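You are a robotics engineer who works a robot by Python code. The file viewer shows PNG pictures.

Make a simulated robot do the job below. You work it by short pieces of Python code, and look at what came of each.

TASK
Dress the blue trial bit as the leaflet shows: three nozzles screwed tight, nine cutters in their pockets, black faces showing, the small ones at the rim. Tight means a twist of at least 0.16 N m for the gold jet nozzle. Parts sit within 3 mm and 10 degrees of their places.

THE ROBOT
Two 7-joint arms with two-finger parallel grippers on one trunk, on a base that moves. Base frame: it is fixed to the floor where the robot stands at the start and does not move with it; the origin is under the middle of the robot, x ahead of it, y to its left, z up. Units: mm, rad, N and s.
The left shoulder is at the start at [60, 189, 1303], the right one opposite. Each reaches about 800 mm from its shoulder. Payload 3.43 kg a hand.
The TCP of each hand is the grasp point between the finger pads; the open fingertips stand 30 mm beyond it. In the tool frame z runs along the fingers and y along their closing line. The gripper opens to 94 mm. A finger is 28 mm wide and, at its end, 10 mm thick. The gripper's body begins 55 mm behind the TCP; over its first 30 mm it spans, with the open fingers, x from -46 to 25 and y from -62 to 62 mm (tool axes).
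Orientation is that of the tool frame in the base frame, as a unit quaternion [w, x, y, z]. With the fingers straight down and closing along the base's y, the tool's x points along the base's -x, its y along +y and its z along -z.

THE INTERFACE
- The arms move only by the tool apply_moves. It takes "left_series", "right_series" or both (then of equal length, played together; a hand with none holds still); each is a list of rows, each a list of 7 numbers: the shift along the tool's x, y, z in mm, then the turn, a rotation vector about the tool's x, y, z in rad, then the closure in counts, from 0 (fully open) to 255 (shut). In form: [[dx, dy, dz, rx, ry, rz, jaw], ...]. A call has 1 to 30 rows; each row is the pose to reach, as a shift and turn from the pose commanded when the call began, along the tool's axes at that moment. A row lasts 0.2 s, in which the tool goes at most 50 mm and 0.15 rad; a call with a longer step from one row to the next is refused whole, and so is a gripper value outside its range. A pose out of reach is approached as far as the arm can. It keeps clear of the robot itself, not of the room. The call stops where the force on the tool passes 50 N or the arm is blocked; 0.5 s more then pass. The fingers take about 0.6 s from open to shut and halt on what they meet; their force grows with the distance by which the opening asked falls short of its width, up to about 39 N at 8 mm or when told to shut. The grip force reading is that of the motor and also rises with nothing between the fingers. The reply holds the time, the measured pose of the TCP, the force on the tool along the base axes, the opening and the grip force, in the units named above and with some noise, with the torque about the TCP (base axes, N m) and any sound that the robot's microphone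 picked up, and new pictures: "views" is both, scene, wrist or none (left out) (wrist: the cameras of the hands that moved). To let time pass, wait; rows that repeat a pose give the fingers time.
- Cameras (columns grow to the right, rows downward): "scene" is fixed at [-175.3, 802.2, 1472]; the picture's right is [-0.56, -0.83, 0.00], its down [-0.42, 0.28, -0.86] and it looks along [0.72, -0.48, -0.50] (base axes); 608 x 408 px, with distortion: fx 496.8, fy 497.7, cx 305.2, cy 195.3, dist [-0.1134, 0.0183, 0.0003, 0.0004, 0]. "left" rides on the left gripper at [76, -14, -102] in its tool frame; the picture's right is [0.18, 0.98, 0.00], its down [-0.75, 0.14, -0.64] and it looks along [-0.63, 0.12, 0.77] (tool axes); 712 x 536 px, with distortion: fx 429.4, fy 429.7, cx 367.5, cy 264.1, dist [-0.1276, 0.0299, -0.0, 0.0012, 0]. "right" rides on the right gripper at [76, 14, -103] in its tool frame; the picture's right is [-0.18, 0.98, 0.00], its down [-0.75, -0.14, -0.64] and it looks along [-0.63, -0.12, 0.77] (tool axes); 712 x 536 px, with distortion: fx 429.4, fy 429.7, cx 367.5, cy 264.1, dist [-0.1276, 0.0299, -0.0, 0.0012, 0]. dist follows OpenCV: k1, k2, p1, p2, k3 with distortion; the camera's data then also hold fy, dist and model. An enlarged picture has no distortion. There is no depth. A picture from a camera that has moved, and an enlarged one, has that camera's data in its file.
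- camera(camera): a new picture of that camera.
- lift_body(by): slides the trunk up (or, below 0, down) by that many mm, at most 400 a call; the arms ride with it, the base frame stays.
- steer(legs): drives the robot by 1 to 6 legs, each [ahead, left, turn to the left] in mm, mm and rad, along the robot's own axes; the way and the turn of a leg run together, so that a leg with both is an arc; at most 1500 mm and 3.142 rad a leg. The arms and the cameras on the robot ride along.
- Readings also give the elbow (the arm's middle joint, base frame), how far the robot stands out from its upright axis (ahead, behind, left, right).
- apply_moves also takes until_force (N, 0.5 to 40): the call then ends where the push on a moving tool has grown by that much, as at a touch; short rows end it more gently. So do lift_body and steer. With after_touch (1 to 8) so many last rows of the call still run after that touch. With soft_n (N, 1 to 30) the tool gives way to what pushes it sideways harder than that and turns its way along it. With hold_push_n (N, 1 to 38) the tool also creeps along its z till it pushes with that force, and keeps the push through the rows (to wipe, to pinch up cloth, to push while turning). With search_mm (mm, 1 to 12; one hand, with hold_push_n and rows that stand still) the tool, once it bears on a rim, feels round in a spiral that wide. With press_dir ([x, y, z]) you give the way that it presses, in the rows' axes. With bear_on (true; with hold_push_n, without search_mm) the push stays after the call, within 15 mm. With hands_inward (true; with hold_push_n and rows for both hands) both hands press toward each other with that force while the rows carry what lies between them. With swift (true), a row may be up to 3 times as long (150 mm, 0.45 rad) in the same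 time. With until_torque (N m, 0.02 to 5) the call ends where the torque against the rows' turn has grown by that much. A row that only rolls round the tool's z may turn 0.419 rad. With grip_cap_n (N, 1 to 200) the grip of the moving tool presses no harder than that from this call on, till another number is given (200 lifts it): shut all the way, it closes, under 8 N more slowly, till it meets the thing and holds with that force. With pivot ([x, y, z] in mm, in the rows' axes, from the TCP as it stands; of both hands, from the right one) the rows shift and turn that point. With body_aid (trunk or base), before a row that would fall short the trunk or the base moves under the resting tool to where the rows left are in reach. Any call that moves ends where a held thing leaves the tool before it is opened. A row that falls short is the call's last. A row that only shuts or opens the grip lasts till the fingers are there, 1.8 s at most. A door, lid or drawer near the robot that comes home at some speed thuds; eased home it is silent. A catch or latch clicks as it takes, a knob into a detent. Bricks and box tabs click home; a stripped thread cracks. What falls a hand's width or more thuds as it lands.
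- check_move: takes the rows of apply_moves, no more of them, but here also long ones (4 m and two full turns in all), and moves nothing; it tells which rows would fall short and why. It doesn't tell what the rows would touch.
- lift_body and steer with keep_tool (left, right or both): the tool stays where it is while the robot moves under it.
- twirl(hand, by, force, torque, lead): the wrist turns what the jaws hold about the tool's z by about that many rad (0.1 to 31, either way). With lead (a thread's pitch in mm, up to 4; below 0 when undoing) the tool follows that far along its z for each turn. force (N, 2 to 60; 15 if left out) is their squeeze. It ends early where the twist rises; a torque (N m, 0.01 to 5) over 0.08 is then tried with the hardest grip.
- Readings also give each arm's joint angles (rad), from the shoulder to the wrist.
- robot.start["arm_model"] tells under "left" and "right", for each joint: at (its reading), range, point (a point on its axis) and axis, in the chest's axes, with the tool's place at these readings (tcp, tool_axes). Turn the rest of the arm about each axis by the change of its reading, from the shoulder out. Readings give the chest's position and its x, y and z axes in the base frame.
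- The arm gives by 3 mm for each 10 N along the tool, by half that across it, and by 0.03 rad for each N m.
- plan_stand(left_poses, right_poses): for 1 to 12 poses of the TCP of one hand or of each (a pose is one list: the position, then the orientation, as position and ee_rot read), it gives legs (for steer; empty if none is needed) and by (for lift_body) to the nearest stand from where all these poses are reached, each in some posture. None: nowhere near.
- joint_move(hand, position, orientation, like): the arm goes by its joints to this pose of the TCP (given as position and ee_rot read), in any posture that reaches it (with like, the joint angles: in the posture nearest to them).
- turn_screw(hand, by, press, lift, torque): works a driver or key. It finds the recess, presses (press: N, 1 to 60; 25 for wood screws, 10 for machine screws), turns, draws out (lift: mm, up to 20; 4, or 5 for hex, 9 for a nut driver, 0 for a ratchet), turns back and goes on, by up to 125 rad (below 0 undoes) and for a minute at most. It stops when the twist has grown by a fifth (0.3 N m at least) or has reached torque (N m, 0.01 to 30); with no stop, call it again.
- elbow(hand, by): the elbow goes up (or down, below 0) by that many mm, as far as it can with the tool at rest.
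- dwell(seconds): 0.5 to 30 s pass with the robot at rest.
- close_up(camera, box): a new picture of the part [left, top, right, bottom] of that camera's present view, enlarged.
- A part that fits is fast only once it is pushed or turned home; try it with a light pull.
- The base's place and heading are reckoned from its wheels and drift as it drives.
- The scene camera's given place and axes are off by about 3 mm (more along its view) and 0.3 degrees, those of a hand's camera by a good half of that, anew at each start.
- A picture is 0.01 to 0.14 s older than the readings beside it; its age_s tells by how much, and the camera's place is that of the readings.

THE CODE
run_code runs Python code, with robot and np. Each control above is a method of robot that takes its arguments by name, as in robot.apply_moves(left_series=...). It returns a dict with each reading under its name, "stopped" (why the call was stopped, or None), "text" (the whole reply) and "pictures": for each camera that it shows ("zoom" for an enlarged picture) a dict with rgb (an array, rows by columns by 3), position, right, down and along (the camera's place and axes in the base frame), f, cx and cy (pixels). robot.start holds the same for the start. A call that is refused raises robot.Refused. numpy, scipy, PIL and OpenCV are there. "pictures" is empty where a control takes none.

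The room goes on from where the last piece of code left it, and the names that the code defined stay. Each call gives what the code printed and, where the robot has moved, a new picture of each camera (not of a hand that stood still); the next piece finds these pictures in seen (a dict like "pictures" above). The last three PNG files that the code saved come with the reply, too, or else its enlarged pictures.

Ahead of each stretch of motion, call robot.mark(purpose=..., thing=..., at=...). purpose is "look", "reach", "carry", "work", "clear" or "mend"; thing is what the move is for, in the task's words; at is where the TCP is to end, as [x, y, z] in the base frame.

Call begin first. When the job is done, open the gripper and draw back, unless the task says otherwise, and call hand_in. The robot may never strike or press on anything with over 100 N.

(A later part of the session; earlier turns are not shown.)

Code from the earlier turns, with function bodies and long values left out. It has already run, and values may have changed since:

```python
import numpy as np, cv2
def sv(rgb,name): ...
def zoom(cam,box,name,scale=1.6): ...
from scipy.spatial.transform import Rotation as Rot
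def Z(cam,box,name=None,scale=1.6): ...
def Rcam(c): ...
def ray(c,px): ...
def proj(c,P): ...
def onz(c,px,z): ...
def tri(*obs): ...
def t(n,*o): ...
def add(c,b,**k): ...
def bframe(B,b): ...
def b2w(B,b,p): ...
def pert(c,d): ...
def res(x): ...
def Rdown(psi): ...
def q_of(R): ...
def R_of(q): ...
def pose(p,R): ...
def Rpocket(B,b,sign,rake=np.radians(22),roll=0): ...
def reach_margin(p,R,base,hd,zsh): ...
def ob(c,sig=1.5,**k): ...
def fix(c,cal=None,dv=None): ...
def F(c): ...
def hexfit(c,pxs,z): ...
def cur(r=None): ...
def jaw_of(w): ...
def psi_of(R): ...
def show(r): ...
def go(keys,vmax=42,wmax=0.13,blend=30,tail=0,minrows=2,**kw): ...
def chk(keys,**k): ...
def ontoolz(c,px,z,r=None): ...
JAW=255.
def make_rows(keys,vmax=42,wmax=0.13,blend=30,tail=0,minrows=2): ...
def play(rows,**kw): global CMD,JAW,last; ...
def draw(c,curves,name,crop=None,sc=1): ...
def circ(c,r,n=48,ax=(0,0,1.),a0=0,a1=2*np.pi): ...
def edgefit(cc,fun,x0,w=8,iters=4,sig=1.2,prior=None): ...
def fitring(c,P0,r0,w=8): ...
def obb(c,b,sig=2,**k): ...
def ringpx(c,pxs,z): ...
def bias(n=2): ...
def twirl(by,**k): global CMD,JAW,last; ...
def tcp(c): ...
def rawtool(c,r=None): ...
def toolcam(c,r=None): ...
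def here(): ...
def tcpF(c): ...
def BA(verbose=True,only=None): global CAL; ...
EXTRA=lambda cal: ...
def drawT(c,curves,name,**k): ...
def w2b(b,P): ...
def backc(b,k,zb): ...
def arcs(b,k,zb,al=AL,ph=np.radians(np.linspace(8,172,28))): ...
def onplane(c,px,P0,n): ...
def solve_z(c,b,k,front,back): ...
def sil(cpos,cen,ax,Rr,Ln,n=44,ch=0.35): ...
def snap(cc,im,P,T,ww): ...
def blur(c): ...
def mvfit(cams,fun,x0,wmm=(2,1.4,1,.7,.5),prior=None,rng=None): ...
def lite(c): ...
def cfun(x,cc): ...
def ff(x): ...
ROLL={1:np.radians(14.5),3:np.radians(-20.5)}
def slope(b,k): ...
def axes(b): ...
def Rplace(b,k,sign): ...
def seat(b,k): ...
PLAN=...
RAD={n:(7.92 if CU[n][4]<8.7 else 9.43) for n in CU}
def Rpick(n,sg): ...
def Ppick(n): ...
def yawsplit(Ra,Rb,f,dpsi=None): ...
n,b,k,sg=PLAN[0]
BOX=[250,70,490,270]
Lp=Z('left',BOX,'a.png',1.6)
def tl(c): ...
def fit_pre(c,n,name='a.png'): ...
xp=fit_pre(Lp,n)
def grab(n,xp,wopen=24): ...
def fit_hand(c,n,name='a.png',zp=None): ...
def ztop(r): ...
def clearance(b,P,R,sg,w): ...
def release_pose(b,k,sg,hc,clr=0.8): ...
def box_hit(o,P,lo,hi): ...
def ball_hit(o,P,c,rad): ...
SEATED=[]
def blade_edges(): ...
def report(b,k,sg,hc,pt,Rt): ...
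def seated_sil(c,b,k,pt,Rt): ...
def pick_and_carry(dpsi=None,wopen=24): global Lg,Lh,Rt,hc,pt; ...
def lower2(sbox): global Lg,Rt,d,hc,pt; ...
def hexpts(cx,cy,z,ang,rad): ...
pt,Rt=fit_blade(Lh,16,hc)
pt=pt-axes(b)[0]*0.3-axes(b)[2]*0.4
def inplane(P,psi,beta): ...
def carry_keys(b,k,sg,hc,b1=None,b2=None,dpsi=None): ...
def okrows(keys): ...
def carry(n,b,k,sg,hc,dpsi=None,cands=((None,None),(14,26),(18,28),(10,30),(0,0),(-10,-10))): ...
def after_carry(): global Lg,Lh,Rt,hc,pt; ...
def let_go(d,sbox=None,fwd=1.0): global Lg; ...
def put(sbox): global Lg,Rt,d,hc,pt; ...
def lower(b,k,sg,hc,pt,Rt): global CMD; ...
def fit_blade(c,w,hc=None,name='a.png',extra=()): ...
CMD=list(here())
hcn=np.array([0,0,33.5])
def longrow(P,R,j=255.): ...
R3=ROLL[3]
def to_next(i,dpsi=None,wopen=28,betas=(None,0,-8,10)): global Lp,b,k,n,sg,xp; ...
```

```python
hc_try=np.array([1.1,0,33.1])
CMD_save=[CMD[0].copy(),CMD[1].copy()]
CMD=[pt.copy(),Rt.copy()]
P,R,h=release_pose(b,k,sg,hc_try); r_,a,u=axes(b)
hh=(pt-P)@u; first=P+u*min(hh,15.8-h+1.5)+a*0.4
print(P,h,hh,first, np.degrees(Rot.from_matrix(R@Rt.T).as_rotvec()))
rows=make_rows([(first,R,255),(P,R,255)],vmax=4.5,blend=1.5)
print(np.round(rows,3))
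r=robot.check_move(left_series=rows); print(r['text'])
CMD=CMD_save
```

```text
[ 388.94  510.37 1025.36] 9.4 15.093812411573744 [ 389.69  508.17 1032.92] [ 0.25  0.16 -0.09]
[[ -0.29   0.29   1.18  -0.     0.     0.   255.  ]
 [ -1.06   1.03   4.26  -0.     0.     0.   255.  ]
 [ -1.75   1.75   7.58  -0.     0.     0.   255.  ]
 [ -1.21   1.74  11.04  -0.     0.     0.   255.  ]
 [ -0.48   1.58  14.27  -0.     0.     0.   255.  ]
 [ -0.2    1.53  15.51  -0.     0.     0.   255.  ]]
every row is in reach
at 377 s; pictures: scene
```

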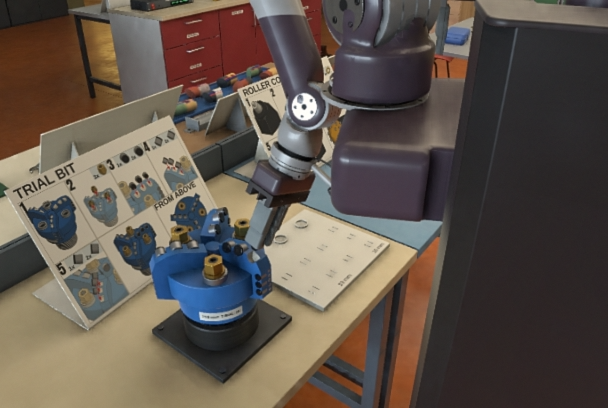

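```python
hc=np.array([1.15,0,33.1])
robot.mark(purpose='carry',thing='small cutter',at=release_pose(b,k,sg,hc)[0].round(1).tolist())
put([205,215,285,275])
```

```text
t 379.3 stopped None | p [ 387.6  511.  1025.1] psi 14.8 z [ 0.1   0.38 -0.92] | F [0.4, -0.5, -0.5] T [0.02, 0.02, -0.03] w 15.1 g 13.3 
  q [0.92, 0.447, 1.299, 1.906, -2.58, 0.759, 2.841] chest [74.7, 325.5, 1386.1]
   ["left joints allow a turn about the tool's z of: [5.934, -0.349]"]
  err [-1.37  0.59 -0.18] [-0.25 -0.17  0.12]
pose correction [-1.09 -1.53 -1.08] [-0.01  0.01  0.02] score 16 of 25
cutter from its seat: sideways 0.55 forward 2.49 up 9.05; axis off 0.3 deg; finger clearance 1.6
in hand x,z [ 1.4  32.86] score 14.7
t 380.2 stopped None | p [ 387.5  510.2 1025.7] psi 14.8 z [ 0.1   0.38 -0.92] | F [0.4, 0.3, 0.0] T [0.04, 0.0, 0.02] w 20.3 g 0.1 
  q [0.915, 0.414, 1.321, 1.899, -2.567, 0.742, 2.829] chest [74.7, 325.4, 1383.6]
   ["left joints allow a turn about the tool's z of: [5.934, -0.349]"]
  err [-1.54 -0.02 -0.14] [-0.36 -0.18  0.11]
pose correction [-0.04 -0.47 -1.94] [-0.01  0.01 -0.01] score 12 of 14
at 380 s; pictures: scene, left, a.png, b.png, c.png
```

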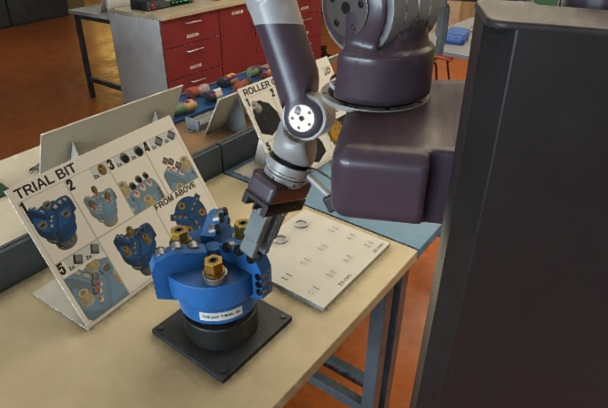

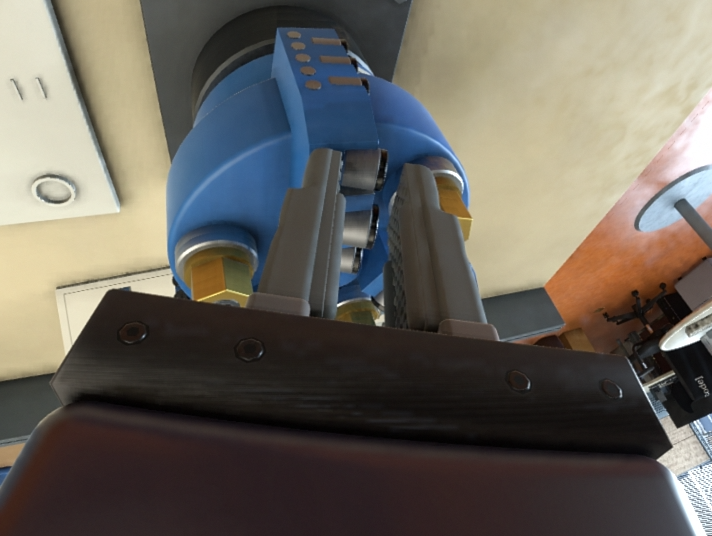

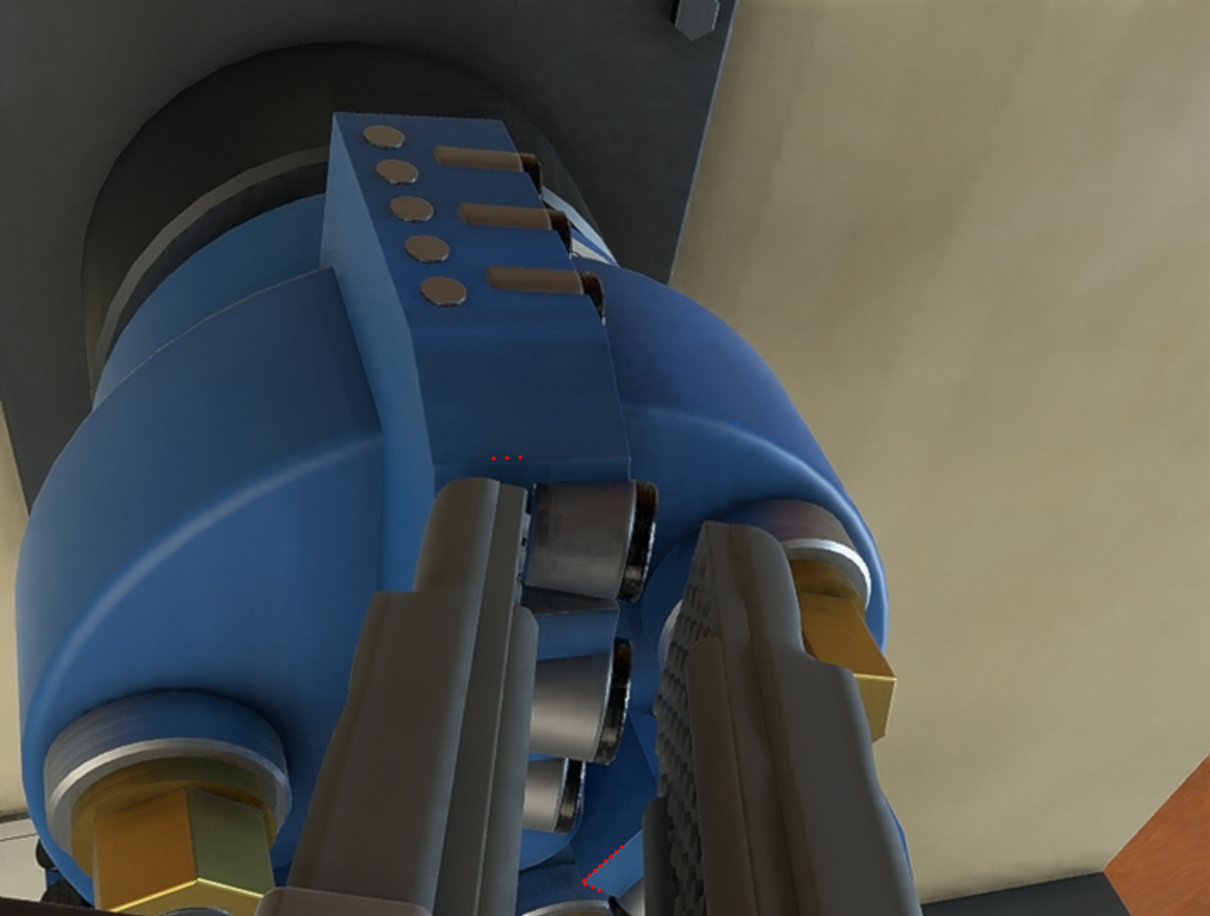

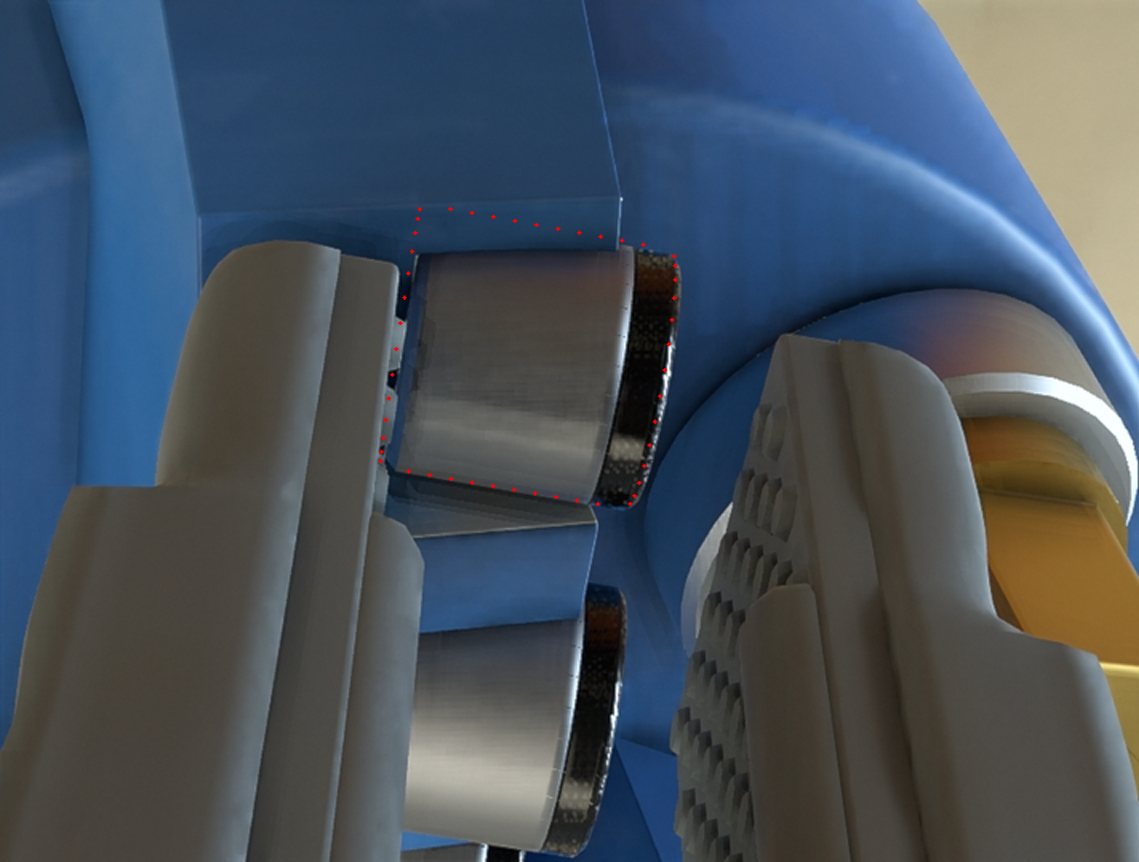

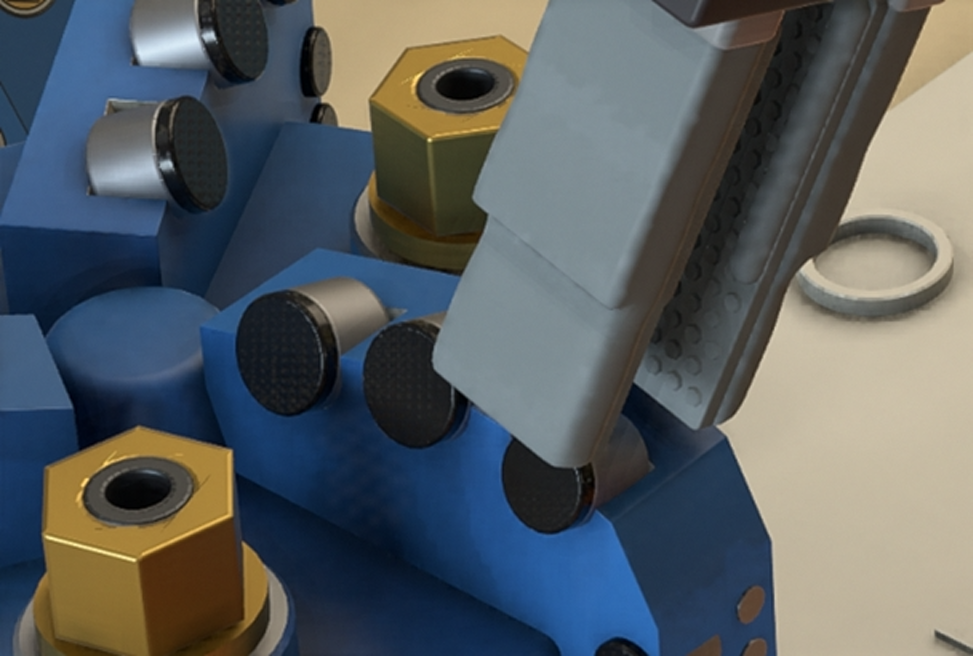

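```python
CMD=list(here()); p0,R0=CMD; u=axes(0)[2]
print(p0,u,JAW)
for end,psi in (((520,380,1120),-20),((500,430,1130),-10),((480,420,1130),0)):
    Re=Rdown(np.radians(psi))
    keys=[(p0+u*16,R0,JAW),(p0+u*16+np.array([12,-8,35.]),yawsplit(R0,Re,0.12),jaw_of(35)),(np.array(end,float),Re,0)]
    rows=make_rows(keys,vmax=30,blend=8)
    print(end,len(rows),robot.check_move(left_series=rows)['text'])
```

```text
[ 389.52  512.28 1026.45] [ 0.11 -0.32  0.94] 200.74468085106383
(520, 380, 1120) 10 every row is in reach
(500, 430, 1130) 8 every row is in reach
(480, 420, 1130) 8 every row is in reach
at 380 s; pictures: scene
```

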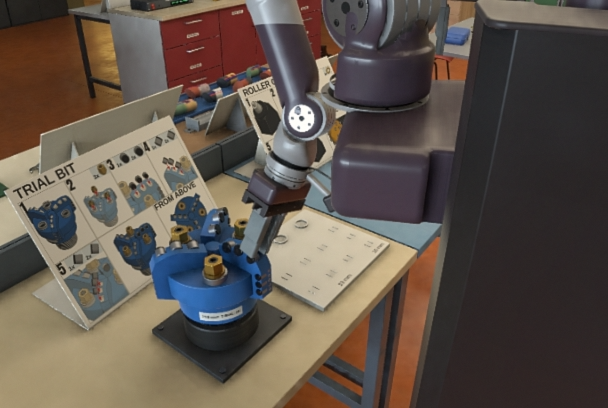

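```python
end=np.array([480,420,1135.]); Re=Rdown(np.radians(5))
keys=[(p0+u*16,R0,JAW),(p0+u*16+np.array([12,-8,35.]),yawsplit(R0,Re,0.12),jaw_of(35)),(end,Re,0)]
rows=make_rows(keys,vmax=26,blend=8)
t=robot.check_move(left_series=rows)['text']; print(t)
if t.startswith('every'):
    robot.mark(purpose='clear',thing='trial bit',at=end.tolist())
    play(rows); here()
    Z('scene',[145,200,285,300],'a.png',2)
    Z('scene',[0,90,230,340],'b.png',2)
```

```text
every row is in reach
t 382.3 stopped None | p [ 477.9  417.  1134.2] psi 4.8 z [-0.    0.01 -1.  ] | F [-0.7, -0.1, -0.4] T [0.02, 0.01, 0.05] w 93.9 g 0.0 
  q [0.78, 0.304, 0.599, 2.244, -2.201, 0.01, 2.288] chest [75.0, 325.3, 1385.7]
   ["left joints allow a turn about the tool's z of: [5.934, -5.76]"]
  err [-2.1 -3.  -0.8] [ 0.46  0.02 -0.19]
at 382 s; pictures: scene, left, a.png, b.png
```

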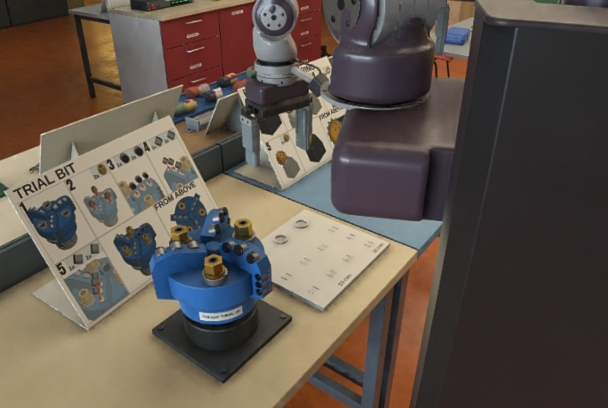

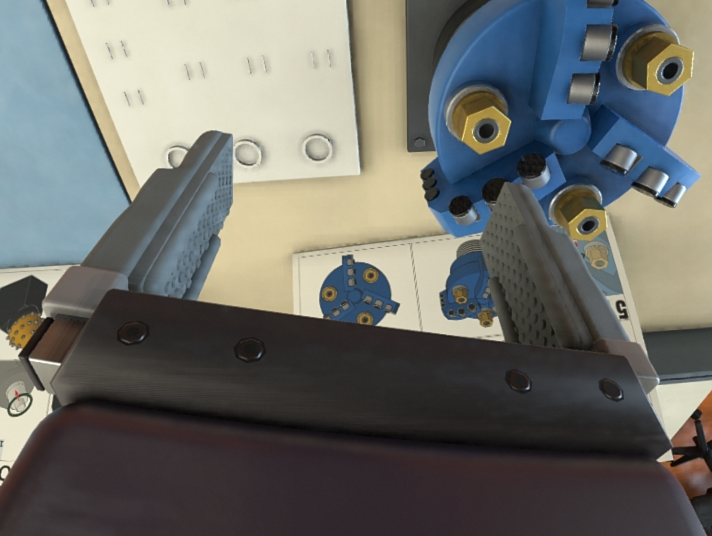

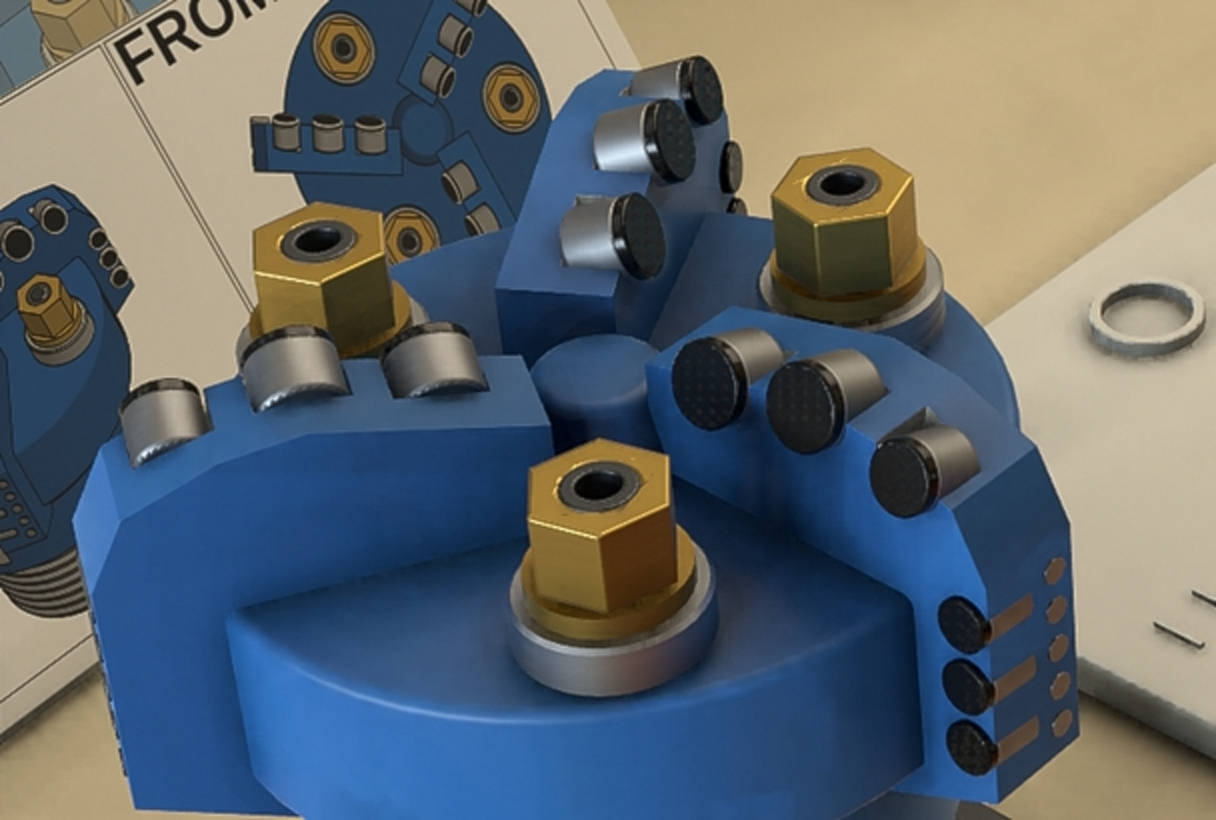

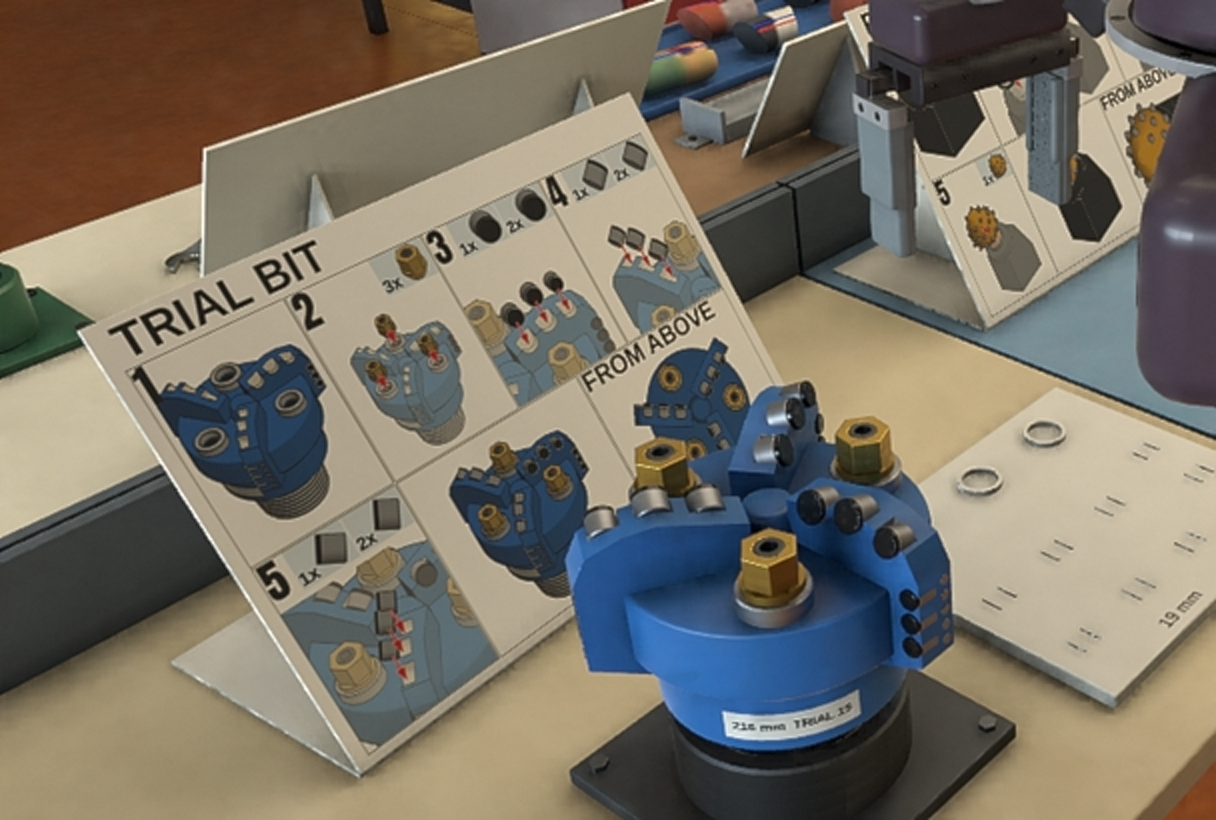

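```python
Z('left',[410,0,712,250],'a.png',2)
Z('scene',[195,215,275,275],'b.png',1.6)
print(SEATED)
```

```text
[(1, 1), (1, 2), (1, 3), (2, 1), (2, 2), (2, 3), (0, 1), (0, 2), (0, 3)]
at 382 s; pictures: a.png, b.png
```

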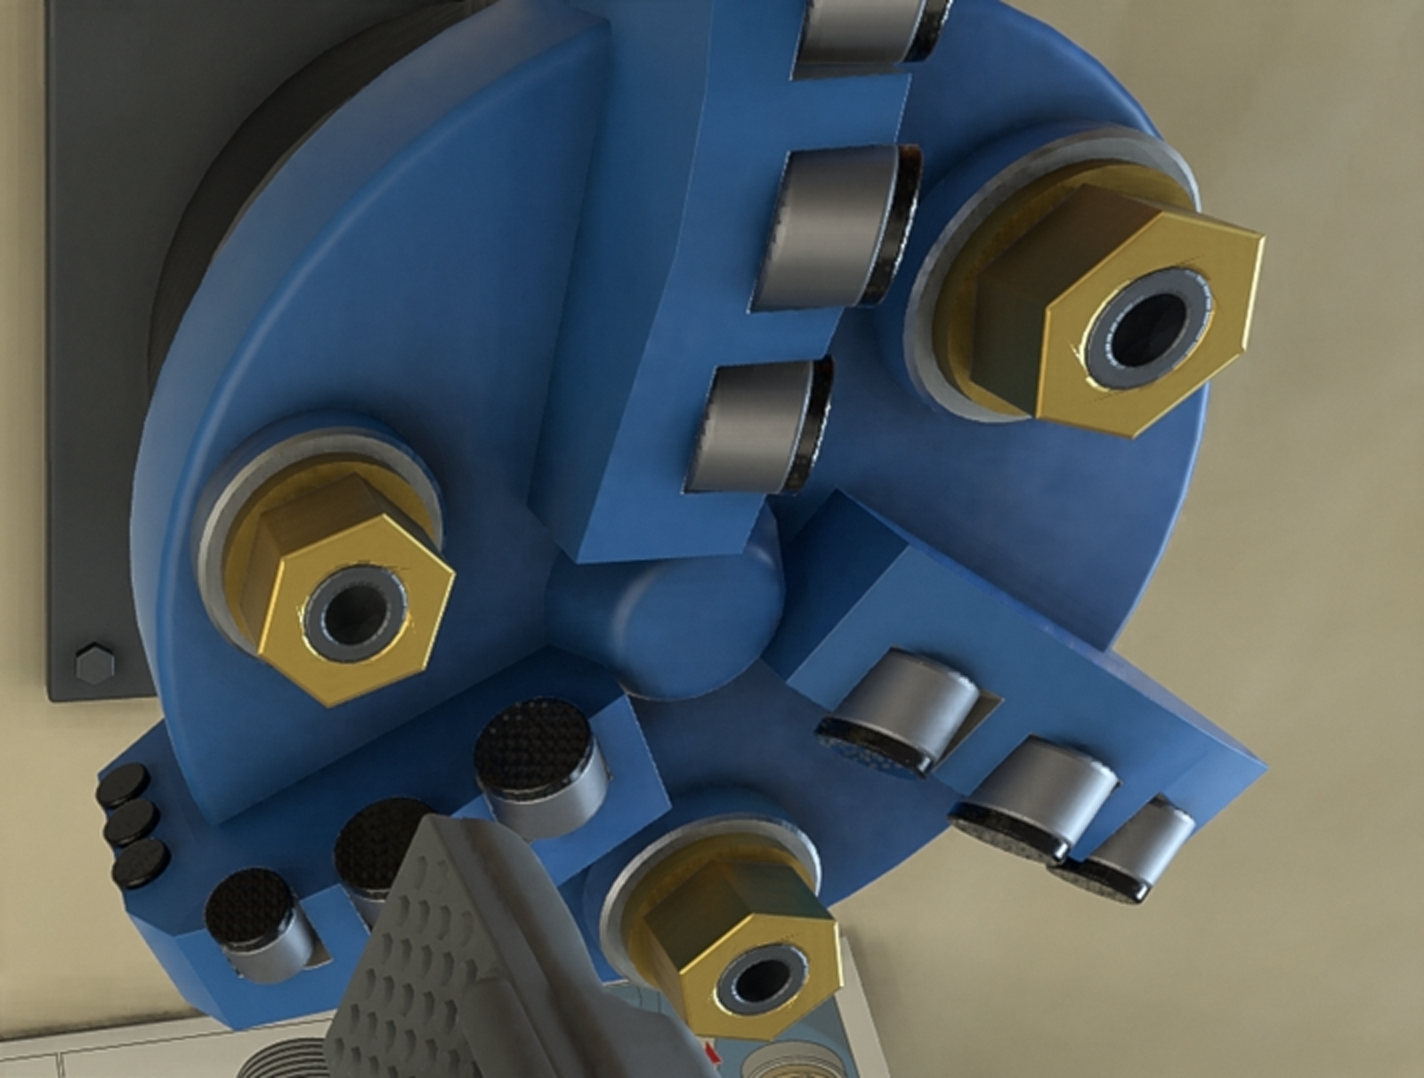

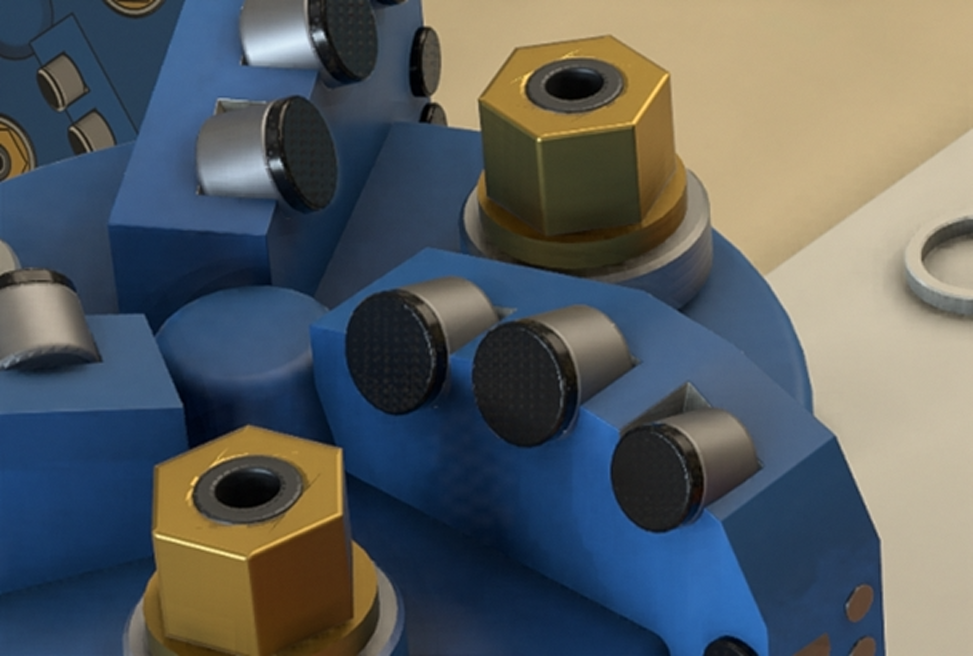

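Request:
hand_in()

```text
Handed in.
```

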